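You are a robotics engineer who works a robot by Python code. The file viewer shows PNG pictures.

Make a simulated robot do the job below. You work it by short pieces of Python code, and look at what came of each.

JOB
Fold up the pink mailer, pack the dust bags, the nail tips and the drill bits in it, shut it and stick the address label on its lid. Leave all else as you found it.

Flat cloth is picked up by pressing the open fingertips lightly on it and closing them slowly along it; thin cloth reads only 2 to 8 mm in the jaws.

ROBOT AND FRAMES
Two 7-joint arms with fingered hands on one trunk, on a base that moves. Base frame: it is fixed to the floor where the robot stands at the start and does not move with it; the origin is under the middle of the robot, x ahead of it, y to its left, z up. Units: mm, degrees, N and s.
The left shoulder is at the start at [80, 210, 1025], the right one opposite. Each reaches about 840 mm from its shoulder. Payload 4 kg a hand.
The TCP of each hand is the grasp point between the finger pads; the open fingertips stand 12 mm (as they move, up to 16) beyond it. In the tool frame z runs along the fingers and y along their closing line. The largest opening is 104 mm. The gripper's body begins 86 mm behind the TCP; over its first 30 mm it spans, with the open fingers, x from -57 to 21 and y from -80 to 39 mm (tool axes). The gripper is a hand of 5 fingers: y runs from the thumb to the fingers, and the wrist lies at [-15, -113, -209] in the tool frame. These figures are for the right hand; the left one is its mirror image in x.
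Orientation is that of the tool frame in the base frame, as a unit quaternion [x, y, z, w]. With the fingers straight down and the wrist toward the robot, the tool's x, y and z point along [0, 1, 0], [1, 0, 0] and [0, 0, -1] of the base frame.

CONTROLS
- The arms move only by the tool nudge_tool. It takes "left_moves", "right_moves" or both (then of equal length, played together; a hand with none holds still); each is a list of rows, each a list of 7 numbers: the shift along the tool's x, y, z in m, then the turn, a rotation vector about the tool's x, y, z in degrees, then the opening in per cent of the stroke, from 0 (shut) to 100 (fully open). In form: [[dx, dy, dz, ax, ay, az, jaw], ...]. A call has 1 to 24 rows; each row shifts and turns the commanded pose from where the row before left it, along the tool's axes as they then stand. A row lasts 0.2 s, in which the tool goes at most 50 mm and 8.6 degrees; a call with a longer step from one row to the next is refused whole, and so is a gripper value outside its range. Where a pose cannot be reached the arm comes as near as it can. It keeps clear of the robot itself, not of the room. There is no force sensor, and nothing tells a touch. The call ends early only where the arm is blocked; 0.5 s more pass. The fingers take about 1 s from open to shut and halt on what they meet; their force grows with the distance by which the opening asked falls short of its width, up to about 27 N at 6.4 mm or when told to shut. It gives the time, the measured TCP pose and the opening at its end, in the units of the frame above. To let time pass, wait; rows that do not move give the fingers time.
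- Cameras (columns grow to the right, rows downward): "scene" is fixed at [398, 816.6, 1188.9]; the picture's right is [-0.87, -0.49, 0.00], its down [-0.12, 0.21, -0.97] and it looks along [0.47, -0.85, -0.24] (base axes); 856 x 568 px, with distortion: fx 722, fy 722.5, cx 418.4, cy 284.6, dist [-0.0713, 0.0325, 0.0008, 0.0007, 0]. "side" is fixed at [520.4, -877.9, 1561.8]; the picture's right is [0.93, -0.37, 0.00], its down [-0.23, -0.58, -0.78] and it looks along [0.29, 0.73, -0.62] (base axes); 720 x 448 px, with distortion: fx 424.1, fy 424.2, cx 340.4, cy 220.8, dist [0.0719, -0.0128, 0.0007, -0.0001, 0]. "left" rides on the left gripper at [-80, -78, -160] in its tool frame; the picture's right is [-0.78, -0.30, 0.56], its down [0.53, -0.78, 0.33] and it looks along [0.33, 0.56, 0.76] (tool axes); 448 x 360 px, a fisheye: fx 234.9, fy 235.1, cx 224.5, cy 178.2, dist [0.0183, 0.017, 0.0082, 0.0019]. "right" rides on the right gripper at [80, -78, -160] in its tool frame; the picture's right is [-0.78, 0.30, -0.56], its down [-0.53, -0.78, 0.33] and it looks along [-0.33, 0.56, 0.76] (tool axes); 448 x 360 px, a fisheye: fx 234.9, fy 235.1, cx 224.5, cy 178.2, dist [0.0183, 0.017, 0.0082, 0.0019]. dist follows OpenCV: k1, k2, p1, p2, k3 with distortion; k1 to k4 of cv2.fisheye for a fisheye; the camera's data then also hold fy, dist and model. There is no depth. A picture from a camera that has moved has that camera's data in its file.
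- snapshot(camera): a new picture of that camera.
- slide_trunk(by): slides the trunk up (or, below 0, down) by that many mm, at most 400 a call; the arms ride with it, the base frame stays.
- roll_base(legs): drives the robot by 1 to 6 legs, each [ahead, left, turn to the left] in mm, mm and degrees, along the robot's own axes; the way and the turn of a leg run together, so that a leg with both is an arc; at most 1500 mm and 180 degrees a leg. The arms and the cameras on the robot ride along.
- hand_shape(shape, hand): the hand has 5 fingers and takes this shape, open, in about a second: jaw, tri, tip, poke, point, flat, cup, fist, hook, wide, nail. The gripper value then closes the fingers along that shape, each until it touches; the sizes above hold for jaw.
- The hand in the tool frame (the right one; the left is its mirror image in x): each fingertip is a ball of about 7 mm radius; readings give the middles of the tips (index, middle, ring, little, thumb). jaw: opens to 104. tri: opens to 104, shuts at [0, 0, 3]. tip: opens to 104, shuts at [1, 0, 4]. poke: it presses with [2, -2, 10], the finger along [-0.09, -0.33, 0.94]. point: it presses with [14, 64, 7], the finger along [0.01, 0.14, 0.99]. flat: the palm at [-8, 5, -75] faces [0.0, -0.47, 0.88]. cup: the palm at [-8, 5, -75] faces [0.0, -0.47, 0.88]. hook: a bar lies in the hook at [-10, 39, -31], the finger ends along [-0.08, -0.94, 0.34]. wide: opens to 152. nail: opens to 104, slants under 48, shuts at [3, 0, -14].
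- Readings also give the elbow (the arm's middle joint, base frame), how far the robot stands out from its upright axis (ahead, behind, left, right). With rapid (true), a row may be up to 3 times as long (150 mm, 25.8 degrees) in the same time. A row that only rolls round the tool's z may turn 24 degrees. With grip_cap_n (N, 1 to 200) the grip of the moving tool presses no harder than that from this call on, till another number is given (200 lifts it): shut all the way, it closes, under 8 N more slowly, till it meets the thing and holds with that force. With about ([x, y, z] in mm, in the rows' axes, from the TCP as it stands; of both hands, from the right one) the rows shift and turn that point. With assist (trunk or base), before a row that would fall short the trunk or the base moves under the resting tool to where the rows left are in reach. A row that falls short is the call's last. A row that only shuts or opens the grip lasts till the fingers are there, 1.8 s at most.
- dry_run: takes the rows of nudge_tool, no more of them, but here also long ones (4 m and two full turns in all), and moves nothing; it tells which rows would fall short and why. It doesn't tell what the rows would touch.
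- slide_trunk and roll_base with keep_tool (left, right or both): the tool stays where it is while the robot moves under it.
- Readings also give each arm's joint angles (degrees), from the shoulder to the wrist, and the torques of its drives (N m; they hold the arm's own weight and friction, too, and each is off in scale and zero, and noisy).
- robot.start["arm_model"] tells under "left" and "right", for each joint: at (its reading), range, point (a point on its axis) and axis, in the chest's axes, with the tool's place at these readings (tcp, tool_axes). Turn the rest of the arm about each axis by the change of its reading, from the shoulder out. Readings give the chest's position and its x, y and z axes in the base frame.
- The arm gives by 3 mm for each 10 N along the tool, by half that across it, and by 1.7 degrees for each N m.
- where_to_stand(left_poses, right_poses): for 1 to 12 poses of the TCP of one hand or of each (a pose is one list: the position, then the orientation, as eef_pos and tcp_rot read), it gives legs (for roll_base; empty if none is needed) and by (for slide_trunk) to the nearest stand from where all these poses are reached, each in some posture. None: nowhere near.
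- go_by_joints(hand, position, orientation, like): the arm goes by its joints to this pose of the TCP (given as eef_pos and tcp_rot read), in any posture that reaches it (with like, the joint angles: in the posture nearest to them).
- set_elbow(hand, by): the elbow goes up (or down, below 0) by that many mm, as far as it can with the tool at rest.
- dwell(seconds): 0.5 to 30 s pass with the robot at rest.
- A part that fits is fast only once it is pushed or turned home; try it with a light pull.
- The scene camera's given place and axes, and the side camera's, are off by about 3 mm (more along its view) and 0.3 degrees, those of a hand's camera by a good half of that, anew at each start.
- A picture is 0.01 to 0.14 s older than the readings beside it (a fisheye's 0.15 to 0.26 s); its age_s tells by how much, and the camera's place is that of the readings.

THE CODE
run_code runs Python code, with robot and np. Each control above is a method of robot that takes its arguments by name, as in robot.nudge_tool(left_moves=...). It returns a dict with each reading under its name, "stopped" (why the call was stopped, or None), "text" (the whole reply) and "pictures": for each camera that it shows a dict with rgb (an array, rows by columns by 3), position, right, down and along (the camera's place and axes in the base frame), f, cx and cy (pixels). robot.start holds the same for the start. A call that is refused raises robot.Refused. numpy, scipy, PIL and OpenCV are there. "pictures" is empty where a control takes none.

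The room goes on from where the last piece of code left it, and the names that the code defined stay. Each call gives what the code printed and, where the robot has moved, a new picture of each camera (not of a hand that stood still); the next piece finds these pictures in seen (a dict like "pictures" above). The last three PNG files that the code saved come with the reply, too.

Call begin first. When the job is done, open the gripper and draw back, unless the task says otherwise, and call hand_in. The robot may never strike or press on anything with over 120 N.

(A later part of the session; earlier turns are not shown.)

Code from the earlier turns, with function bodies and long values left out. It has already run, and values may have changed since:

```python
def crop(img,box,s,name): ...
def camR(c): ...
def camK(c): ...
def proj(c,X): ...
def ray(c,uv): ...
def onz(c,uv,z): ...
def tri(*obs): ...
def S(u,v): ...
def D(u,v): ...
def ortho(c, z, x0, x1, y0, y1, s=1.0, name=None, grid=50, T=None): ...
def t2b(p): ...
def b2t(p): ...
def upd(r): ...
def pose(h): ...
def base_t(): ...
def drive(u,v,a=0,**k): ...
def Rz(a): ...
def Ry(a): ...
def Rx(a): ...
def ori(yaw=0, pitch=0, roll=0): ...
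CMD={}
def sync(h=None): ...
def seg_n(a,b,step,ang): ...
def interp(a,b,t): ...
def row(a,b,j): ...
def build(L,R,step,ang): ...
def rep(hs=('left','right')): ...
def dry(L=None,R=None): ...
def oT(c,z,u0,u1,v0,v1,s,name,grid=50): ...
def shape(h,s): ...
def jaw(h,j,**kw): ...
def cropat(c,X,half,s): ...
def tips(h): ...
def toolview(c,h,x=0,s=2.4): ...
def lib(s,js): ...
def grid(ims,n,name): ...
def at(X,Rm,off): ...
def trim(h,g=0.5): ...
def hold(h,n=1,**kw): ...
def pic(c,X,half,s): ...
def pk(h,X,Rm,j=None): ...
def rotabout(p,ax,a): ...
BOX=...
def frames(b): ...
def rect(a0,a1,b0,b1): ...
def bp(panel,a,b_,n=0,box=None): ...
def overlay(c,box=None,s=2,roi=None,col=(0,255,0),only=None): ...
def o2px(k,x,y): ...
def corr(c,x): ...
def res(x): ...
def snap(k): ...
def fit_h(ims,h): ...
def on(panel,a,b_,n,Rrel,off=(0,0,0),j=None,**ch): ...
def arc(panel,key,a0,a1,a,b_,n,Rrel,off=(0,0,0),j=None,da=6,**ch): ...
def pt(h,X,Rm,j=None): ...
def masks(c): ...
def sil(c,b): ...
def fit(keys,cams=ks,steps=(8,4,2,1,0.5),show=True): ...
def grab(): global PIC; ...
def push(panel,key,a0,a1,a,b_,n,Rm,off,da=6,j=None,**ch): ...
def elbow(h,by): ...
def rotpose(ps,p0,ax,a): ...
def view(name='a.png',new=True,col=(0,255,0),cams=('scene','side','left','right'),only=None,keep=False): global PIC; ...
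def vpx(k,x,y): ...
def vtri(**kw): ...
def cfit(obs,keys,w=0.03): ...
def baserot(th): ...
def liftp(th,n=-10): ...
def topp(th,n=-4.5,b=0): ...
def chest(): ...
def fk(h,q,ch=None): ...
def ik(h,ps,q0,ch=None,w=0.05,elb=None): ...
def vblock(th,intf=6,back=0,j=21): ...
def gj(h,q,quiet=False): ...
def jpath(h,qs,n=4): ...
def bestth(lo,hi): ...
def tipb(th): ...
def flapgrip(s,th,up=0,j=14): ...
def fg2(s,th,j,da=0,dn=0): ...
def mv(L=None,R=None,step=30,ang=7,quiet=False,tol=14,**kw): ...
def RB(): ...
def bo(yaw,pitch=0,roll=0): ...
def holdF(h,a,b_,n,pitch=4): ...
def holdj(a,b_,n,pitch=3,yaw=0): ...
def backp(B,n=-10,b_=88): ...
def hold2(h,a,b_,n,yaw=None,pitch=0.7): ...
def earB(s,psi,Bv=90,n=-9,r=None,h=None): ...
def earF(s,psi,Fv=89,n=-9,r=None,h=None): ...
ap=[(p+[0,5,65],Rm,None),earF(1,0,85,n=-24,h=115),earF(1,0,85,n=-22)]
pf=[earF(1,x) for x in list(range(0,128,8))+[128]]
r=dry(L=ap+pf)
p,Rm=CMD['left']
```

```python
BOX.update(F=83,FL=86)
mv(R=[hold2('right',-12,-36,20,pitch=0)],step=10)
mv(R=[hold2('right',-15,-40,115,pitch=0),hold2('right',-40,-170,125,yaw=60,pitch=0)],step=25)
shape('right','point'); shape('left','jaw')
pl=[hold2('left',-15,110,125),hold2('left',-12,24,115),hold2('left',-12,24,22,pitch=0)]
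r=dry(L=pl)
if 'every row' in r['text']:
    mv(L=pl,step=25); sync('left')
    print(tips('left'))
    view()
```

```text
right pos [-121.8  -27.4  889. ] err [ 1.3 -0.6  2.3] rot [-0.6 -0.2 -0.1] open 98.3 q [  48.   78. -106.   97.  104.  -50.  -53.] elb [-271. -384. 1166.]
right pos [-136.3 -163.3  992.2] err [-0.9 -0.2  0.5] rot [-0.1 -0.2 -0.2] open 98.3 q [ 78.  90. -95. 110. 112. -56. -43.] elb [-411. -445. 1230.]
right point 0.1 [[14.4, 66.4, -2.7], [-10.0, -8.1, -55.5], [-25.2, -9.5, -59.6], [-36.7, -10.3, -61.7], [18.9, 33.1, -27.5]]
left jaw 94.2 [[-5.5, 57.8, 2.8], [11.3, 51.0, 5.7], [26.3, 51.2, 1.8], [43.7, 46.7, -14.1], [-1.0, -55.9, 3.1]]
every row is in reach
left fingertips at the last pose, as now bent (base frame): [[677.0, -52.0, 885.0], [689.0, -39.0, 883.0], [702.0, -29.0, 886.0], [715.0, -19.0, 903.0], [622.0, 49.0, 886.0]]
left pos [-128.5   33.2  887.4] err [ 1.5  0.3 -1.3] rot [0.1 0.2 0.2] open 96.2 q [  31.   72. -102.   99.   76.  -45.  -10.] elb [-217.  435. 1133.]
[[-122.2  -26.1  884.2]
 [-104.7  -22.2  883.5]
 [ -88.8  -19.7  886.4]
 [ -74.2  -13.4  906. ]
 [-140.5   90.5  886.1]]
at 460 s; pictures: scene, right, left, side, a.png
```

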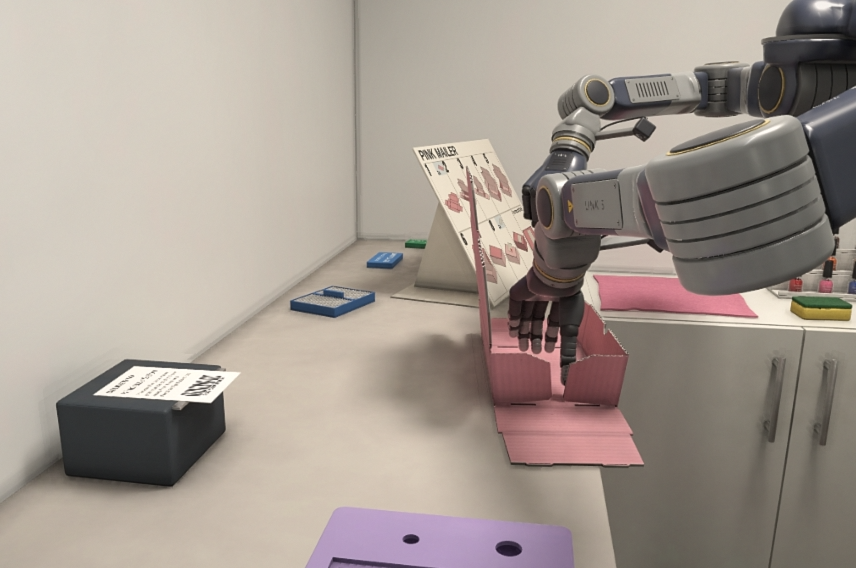

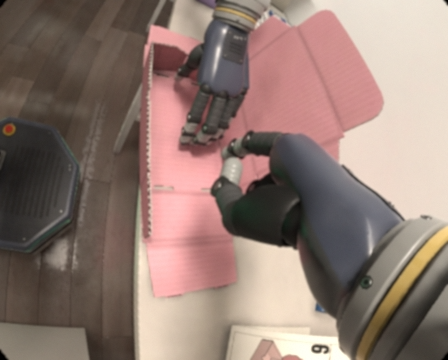

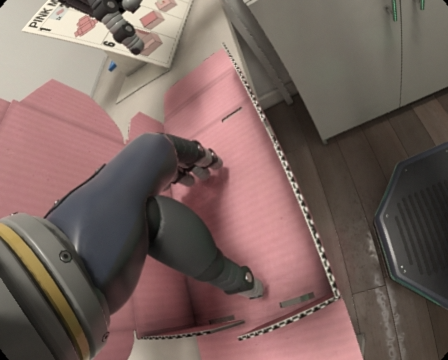

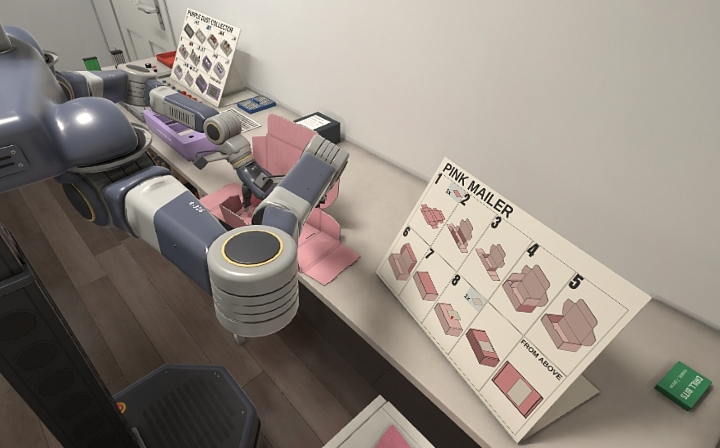

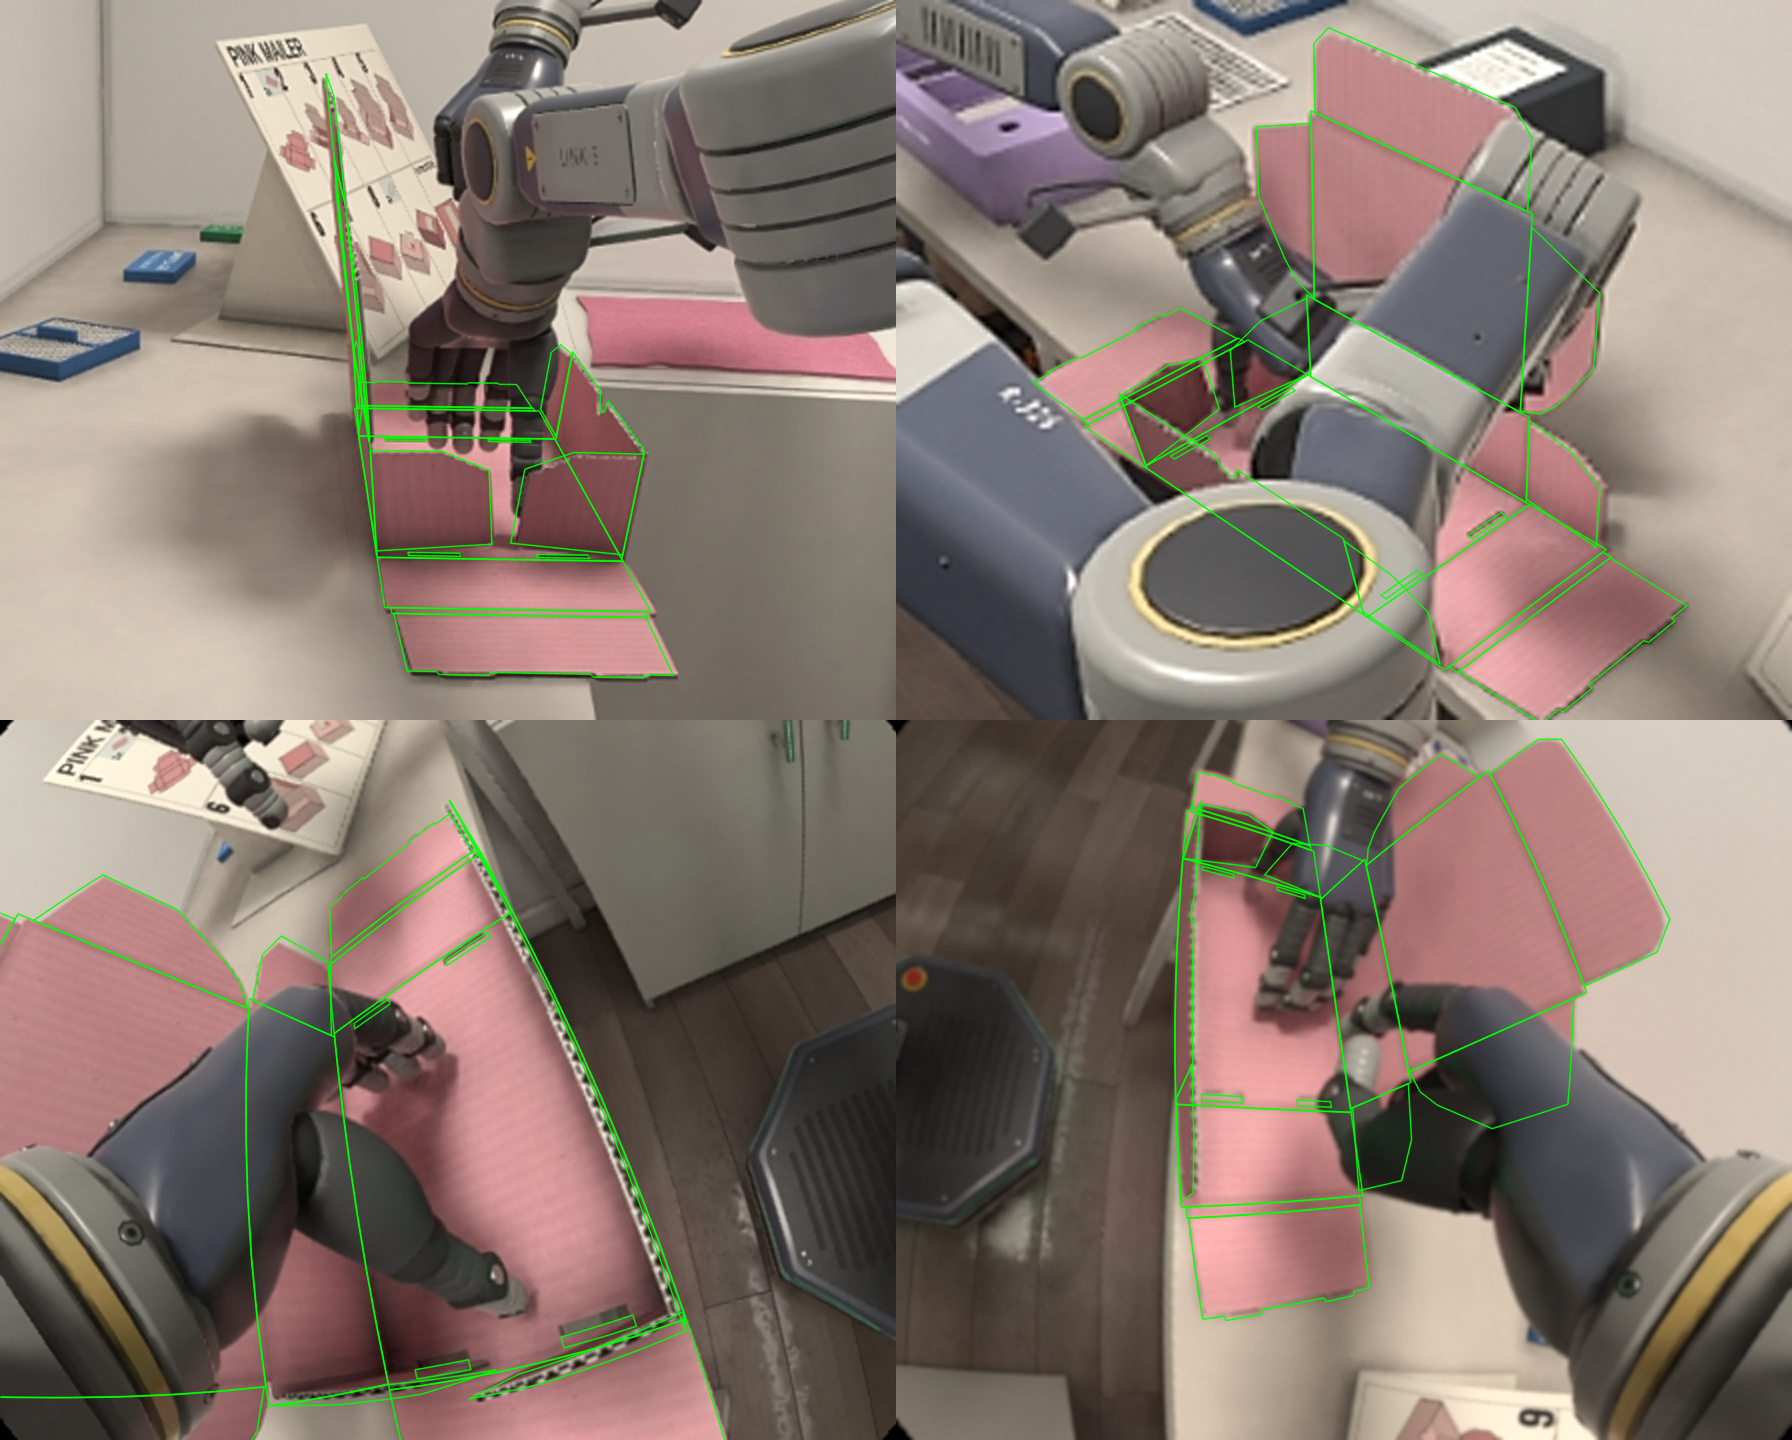

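```python
mv(L=[hold2('left',-12,24,-3,pitch=-2.5)],step=8,tol=20)
print(tips('left'))
b0=earB(-1,4,85,n=-18,r=88,h=105); b1=earB(-1,4,85,n=-18,r=88); b2=earB(-1,4,85,n=-18)
q1=[earB(-1,6,88),earB(-1,12,90)]+[earB(-1,x) for x in range(20,50,8)]
q2=[earB(-1,x) for x in list(range(52,128,8))+[128]]
p,Rm=CMD['right']
bm=(p+[0,-40,0],bo(20,-10,8),None)
print(b0[0],b1[0])
r=dry(R=[bm,b0,b1,b2]+q1+q2)
if 'every row' in r['text']:
    mv(R=[bm,b0],step=20)
    view()
```

```text
left pos [-129.9   30.4  873.8] err [ 0.2 -2.3 10.1] rot [-2.5 -1.2 -0.1] open 94.2 q [  31.   70. -103.   98.   74.  -43.  -10.] elb [-217.  430. 1128.]
[[-123.8  -28.9  870.9]
 [-108.8  -22.9  870.7]
 [ -90.4  -22.7  873.6]
 [ -76.1  -16.4  893.4]
 [-141.6   87.8  872.1]]
[ -60.5 -195.3  978.1] [ -66.4 -196.   909.4]
every row is in reach
right fingertips at the last pose, as now bent (base frame): [[739.0, -77.0, 914.0], [698.0, -123.0, 984.0], [703.0, -136.0, 990.0], [710.0, -148.0, 994.0], [714.0, -85.0, 947.0]]
right pos [ -62.1 -194.2  981.1] err [-1.7  1.1  3. ] rot [-0.4 -0.3 -0.3] open 95.9 q [  67.  101. -104.  101.   97.  -46.   28.] elb [-358. -426. 1288.]
at 466 s; pictures: scene, right, left, side, a.png
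```

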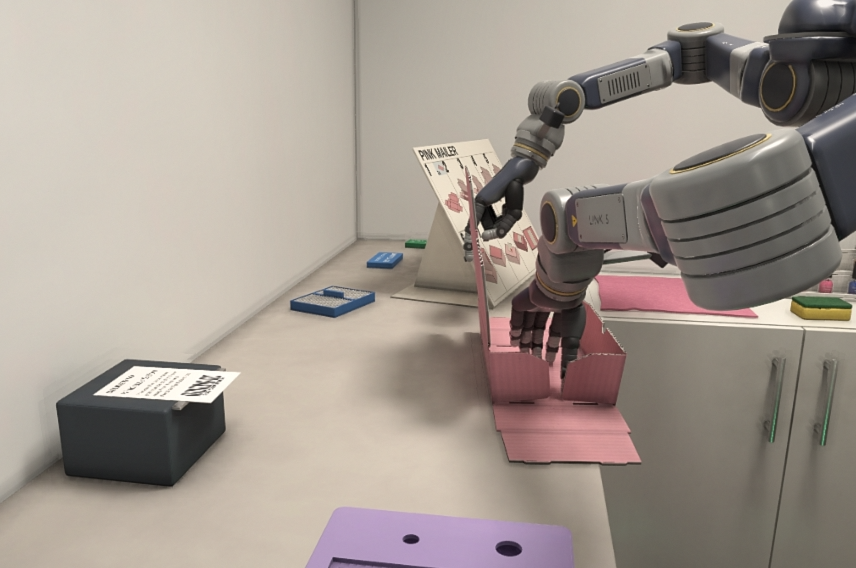

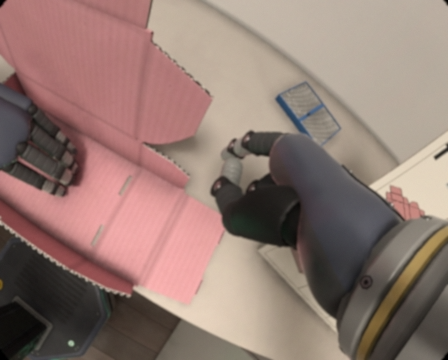

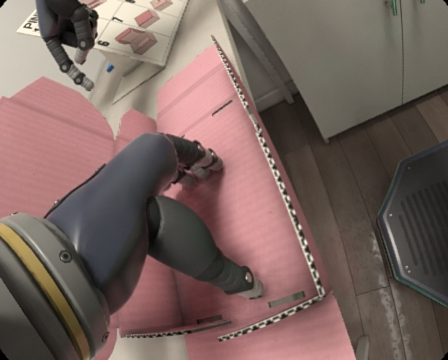

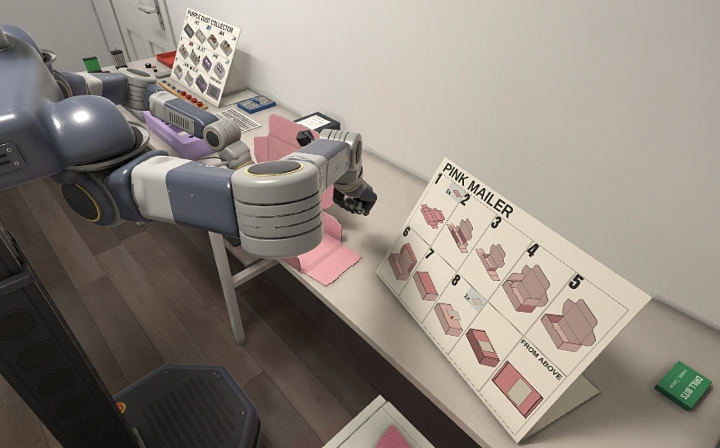

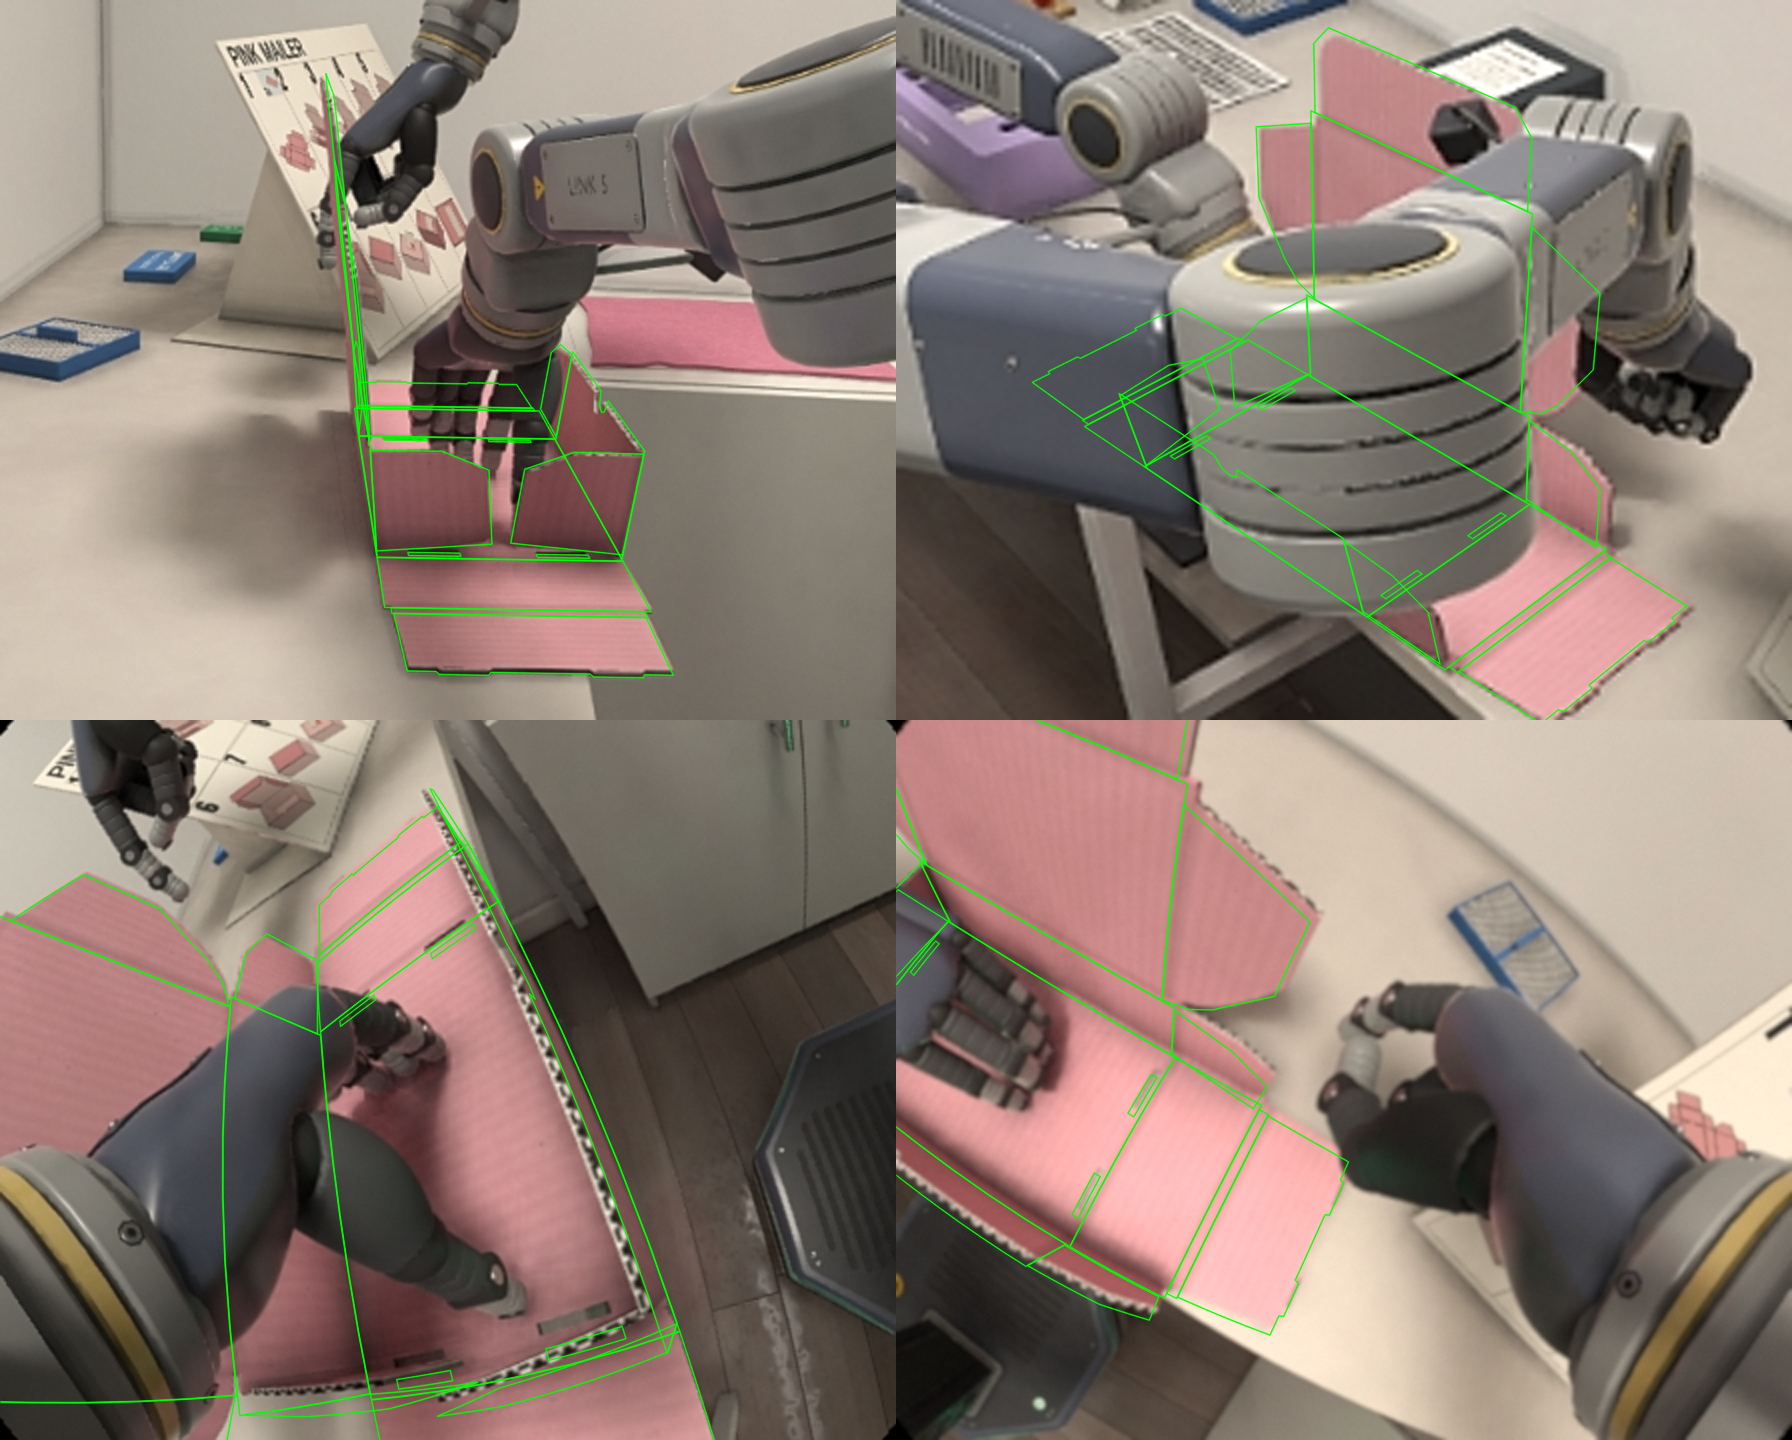

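```python
BOX.update(v=8,u=-114.3,BR=0,F=85); sync('right')
b1=earB(-1,0,85,n=-18,r=88); b2=earB(-1,0,85,n=-18)
q1=[earB(-1,4,88),earB(-1,12,90)]+[earB(-1,x) for x in range(20,50,8)]
q2=[earB(-1,x) for x in list(range(52,130,8))+[130]]
mv(R=[b1,b2],step=15)
mv(R=q1,step=10)
BOX.update(BR=44,B=90)
view()
```

```text
right pos [ -61.8 -168.6  908.3] err [ 1.  -1.8 -0.6] rot [ 0.1  0.  -0.4] open 95.9 q [  62.   92. -113.  100.   82.  -39.   38.] elb [-330. -422. 1242.]
right pos [-113.8 -158.2  915.3] err [ 1.5 -0.4 -1.7] rot [ 0.2 -0.1 -0.2] open 0.1 q [  64.   96. -115.  114.   68.  -43.   54.] elb [-340. -427. 1267.]
at 471 s; pictures: scene, right, left, side, a.png
```

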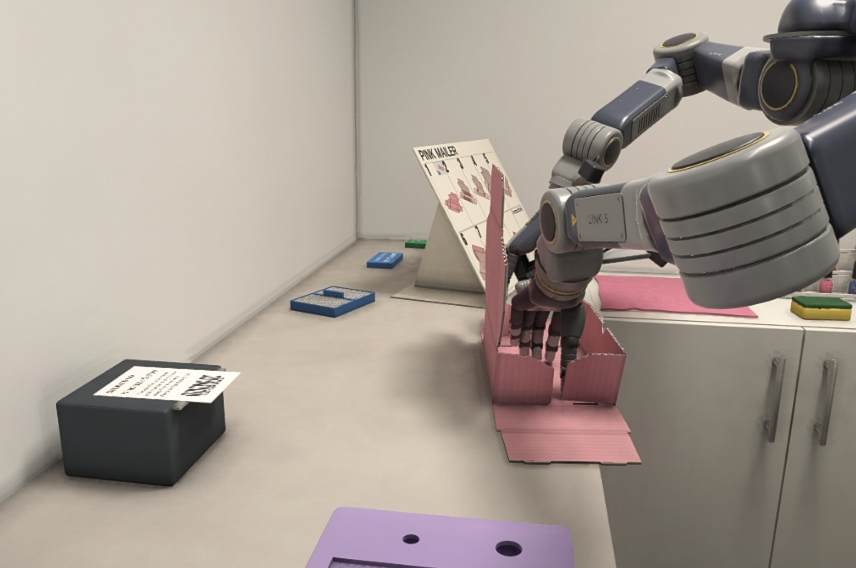

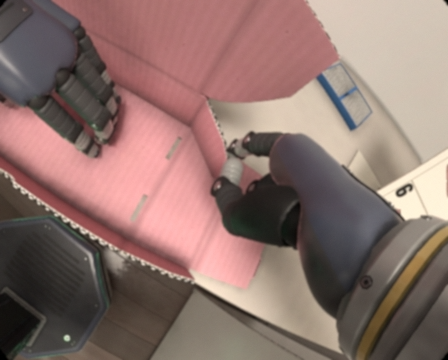

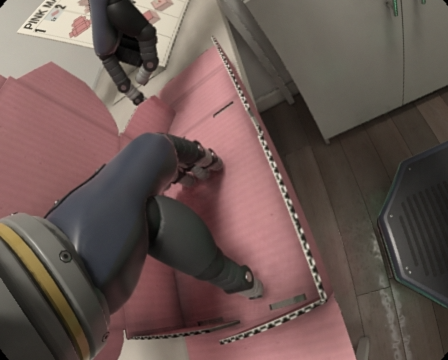

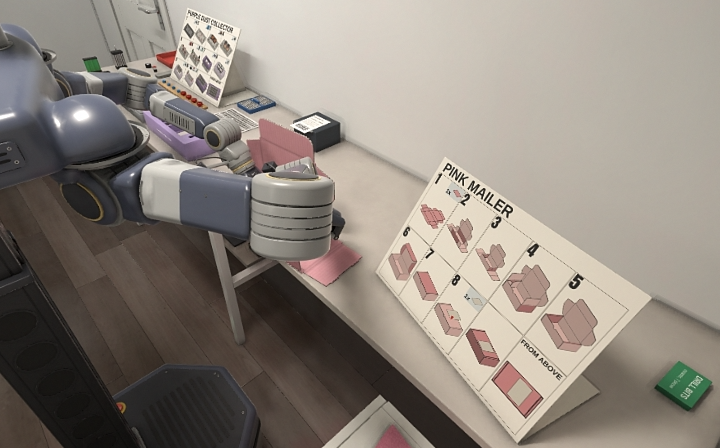

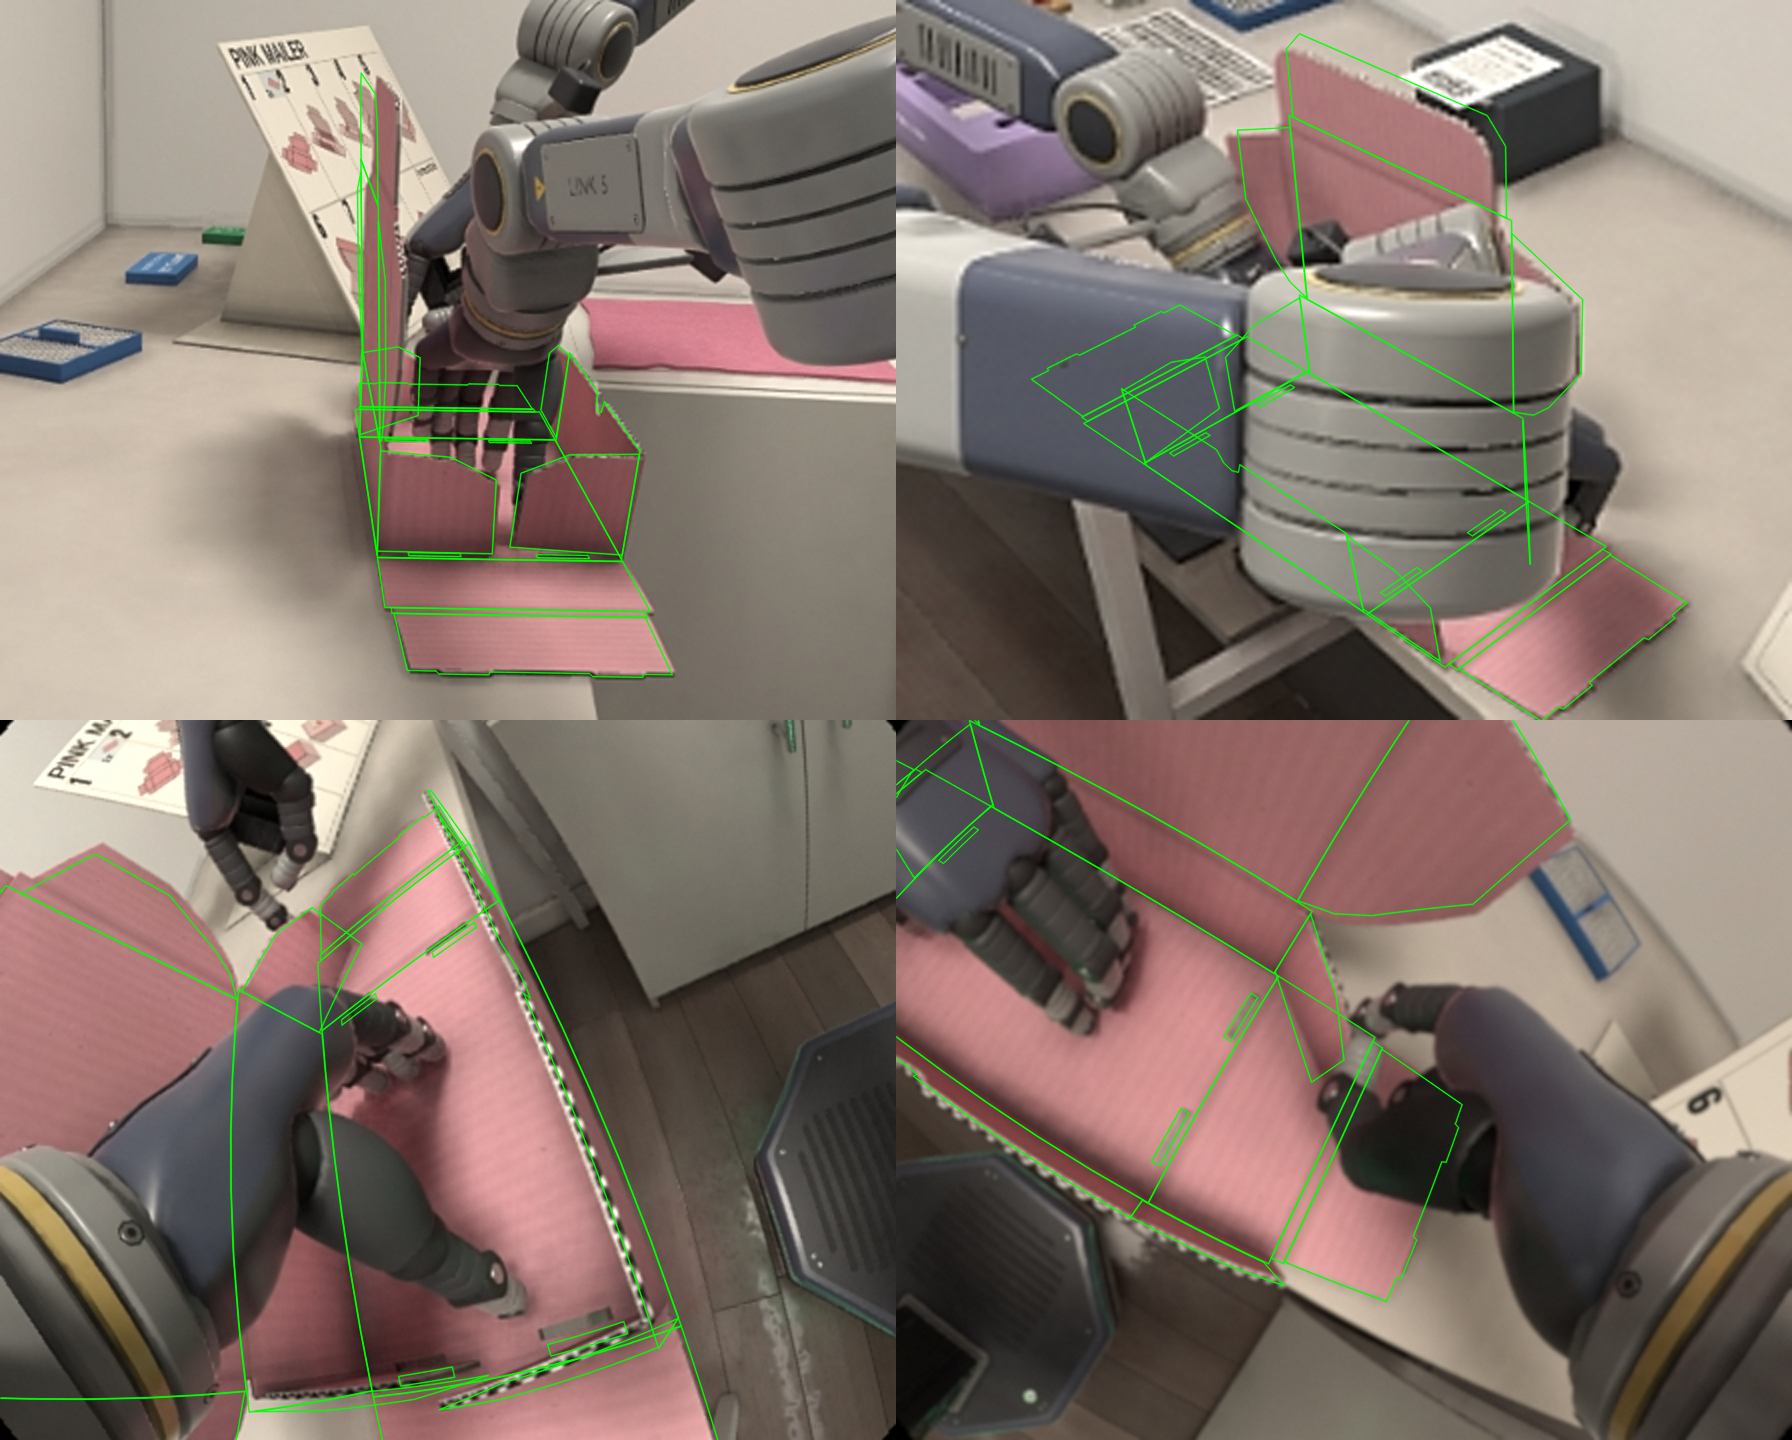

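```python
mv(R=q2,step=10)
mv(R=[earB(-1,x) for x in range(122,64,-8)],step=10)
BOX.update(BR=90,B=87)
view(name='b.png')
p,Rm=CMD['right']
ap=[(p+[0,-5,65],Rm,None),earF(-1,0,85,n=-24,h=115),earF(-1,0,85,n=-22)]
pf=[earF(-1,x) for x in list(range(0,130,8))+[132]]
r=dry(R=ap+pf)
if 'every row' in r['text']:
    mv(R=ap,step=25)
    view()
```

```text
right pos [-132.1  -93.2  924.8] err [ 1.2 -1.4 -0.8] rot [ 0.   0.3 -0.3] open 96.1 q [  49.   96. -111.  120.   59.  -60.   76.] elb [-271. -386. 1261.]
right pos [-125.6 -140.8  924.7] err [ 0.2 -0.2  0.4] rot [-0.1  0.4  0.1] open 0.0 q [  59.   99. -113.  119.   63.  -52.   65.] elb [-315. -412. 1276.]
every row is in reach
right fingertips at the last pose, as now bent (base frame): [[684.0, -104.0, 912.0], [700.0, -166.0, 980.0], [713.0, -170.0, 986.0], [726.0, -171.0, 990.0], [678.0, -130.0, 944.0]]
right pos [-205.2 -222.3  911.6] err [ 3.2 -2.6  0.2] rot [ 0.2  0.1 -0.2] open 0.0 q [  91.   88. -107.  117.   98.  -54.  -41.] elb [-477. -449. 1207.]
at 481 s; pictures: scene, right, side, b.png, a.png
```

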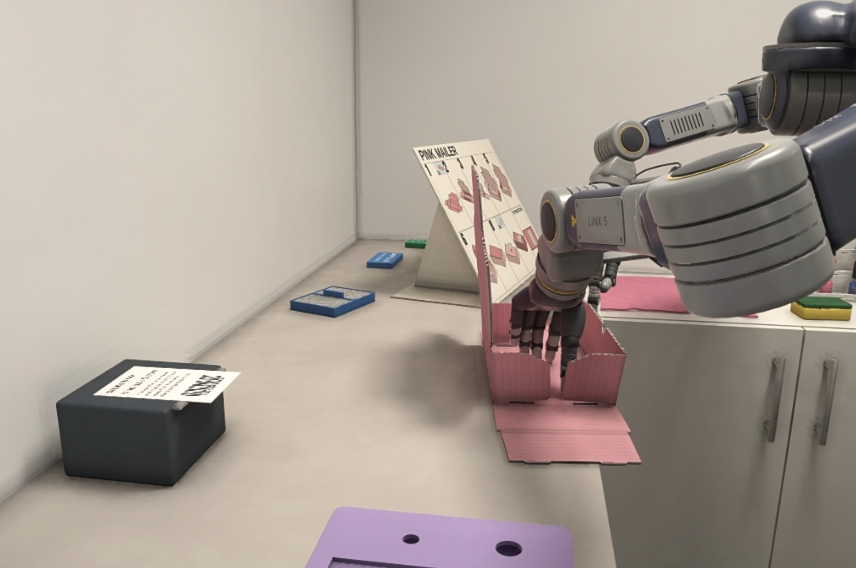

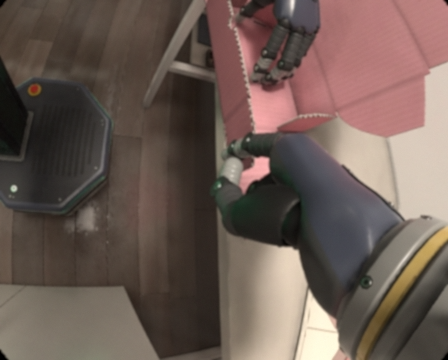

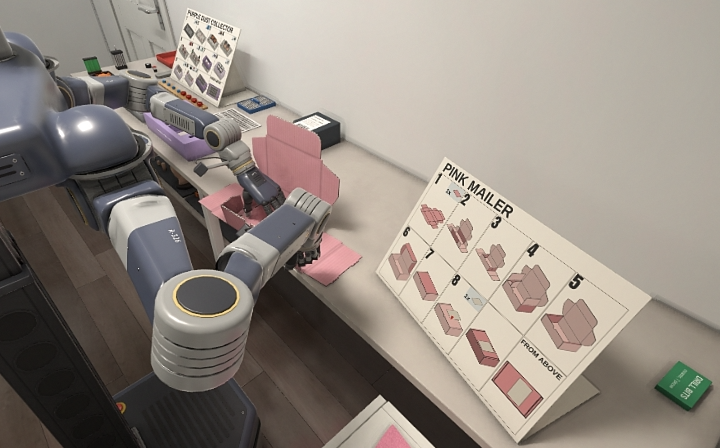

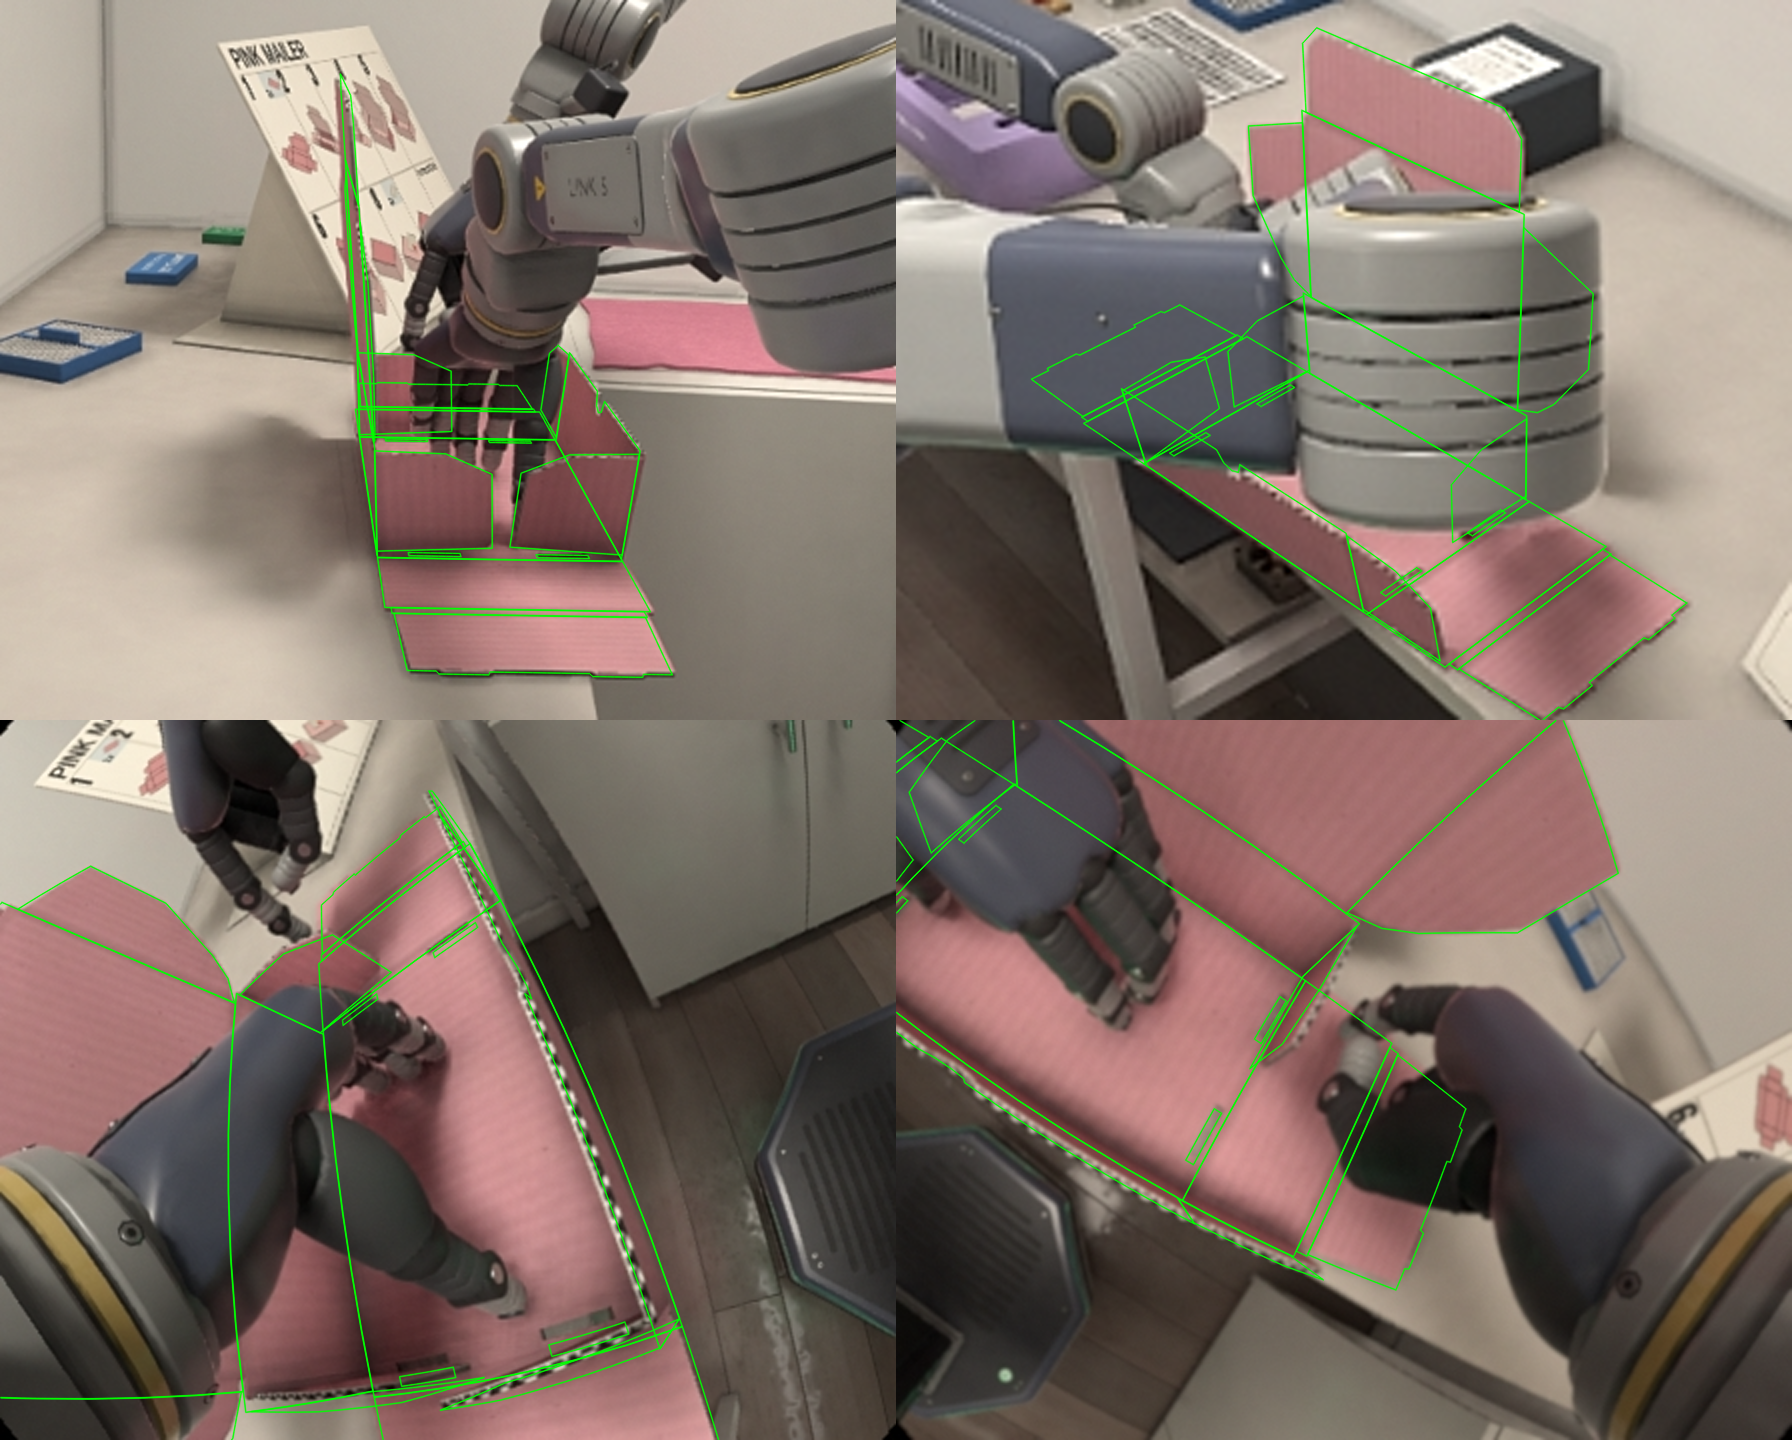

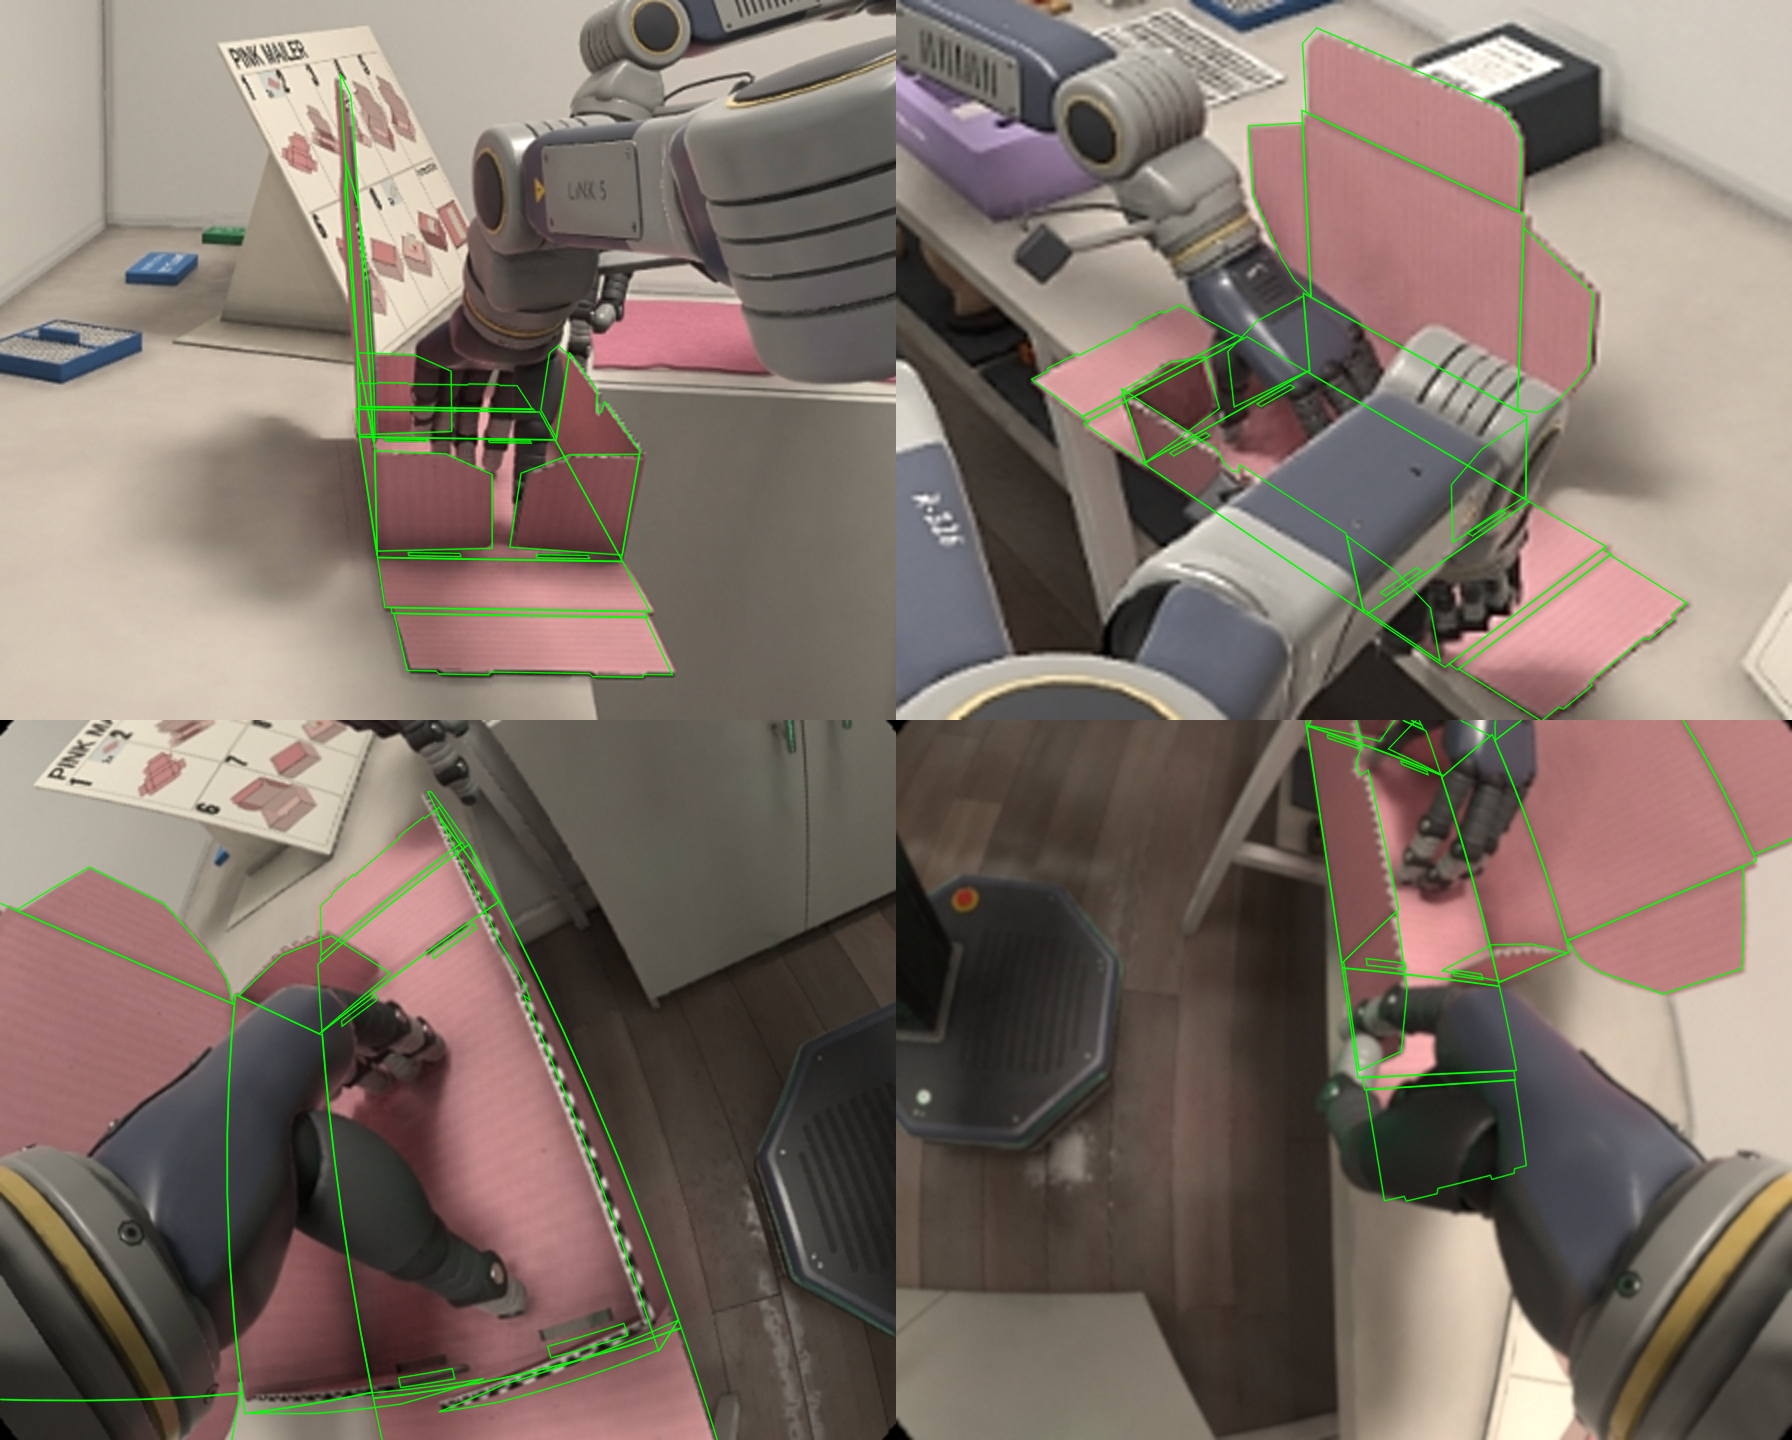

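```python
sync('right')
mv(R=[earF(-1,x) for x in list(range(0,130,8))+[133]],step=10)
mv(R=[earF(-1,x) for x in range(124,64,-8)],step=10)
p,Rm=CMD['right']; mv(R=[(p+[0,-25,10],Rm,None),(p+[-10,-35,70],Rm,None)])
BOX.update(FR=88,BR=87)
view()
```

```text
right pos [-156.8 -133.9  923.1] err [-2.6  2.9 -1. ] rot [0.  0.1 0.2] open 0.0 q [  69.   89. -103.  116.   92.  -52.  -18.] elb [-369. -439. 1207.]
right pos [-150.1 -182.6  922.2] err [-1.2  3.3 -1.5] rot [0.2 0.2 0.3] open 96.2 q [  76.   87. -103.  111.   96.  -55.  -32.] elb [-400. -447. 1204.]
right pos [-161.2 -219.8  994.1] err [-2.4  1.2  0.4] rot [0.1 0.1 0.3] open 96.2 q [ 84.  92. -92. 112. 108. -65. -38.] elb [-440. -452. 1235.]
at 488 s; pictures: scene, right, side, a.png
```

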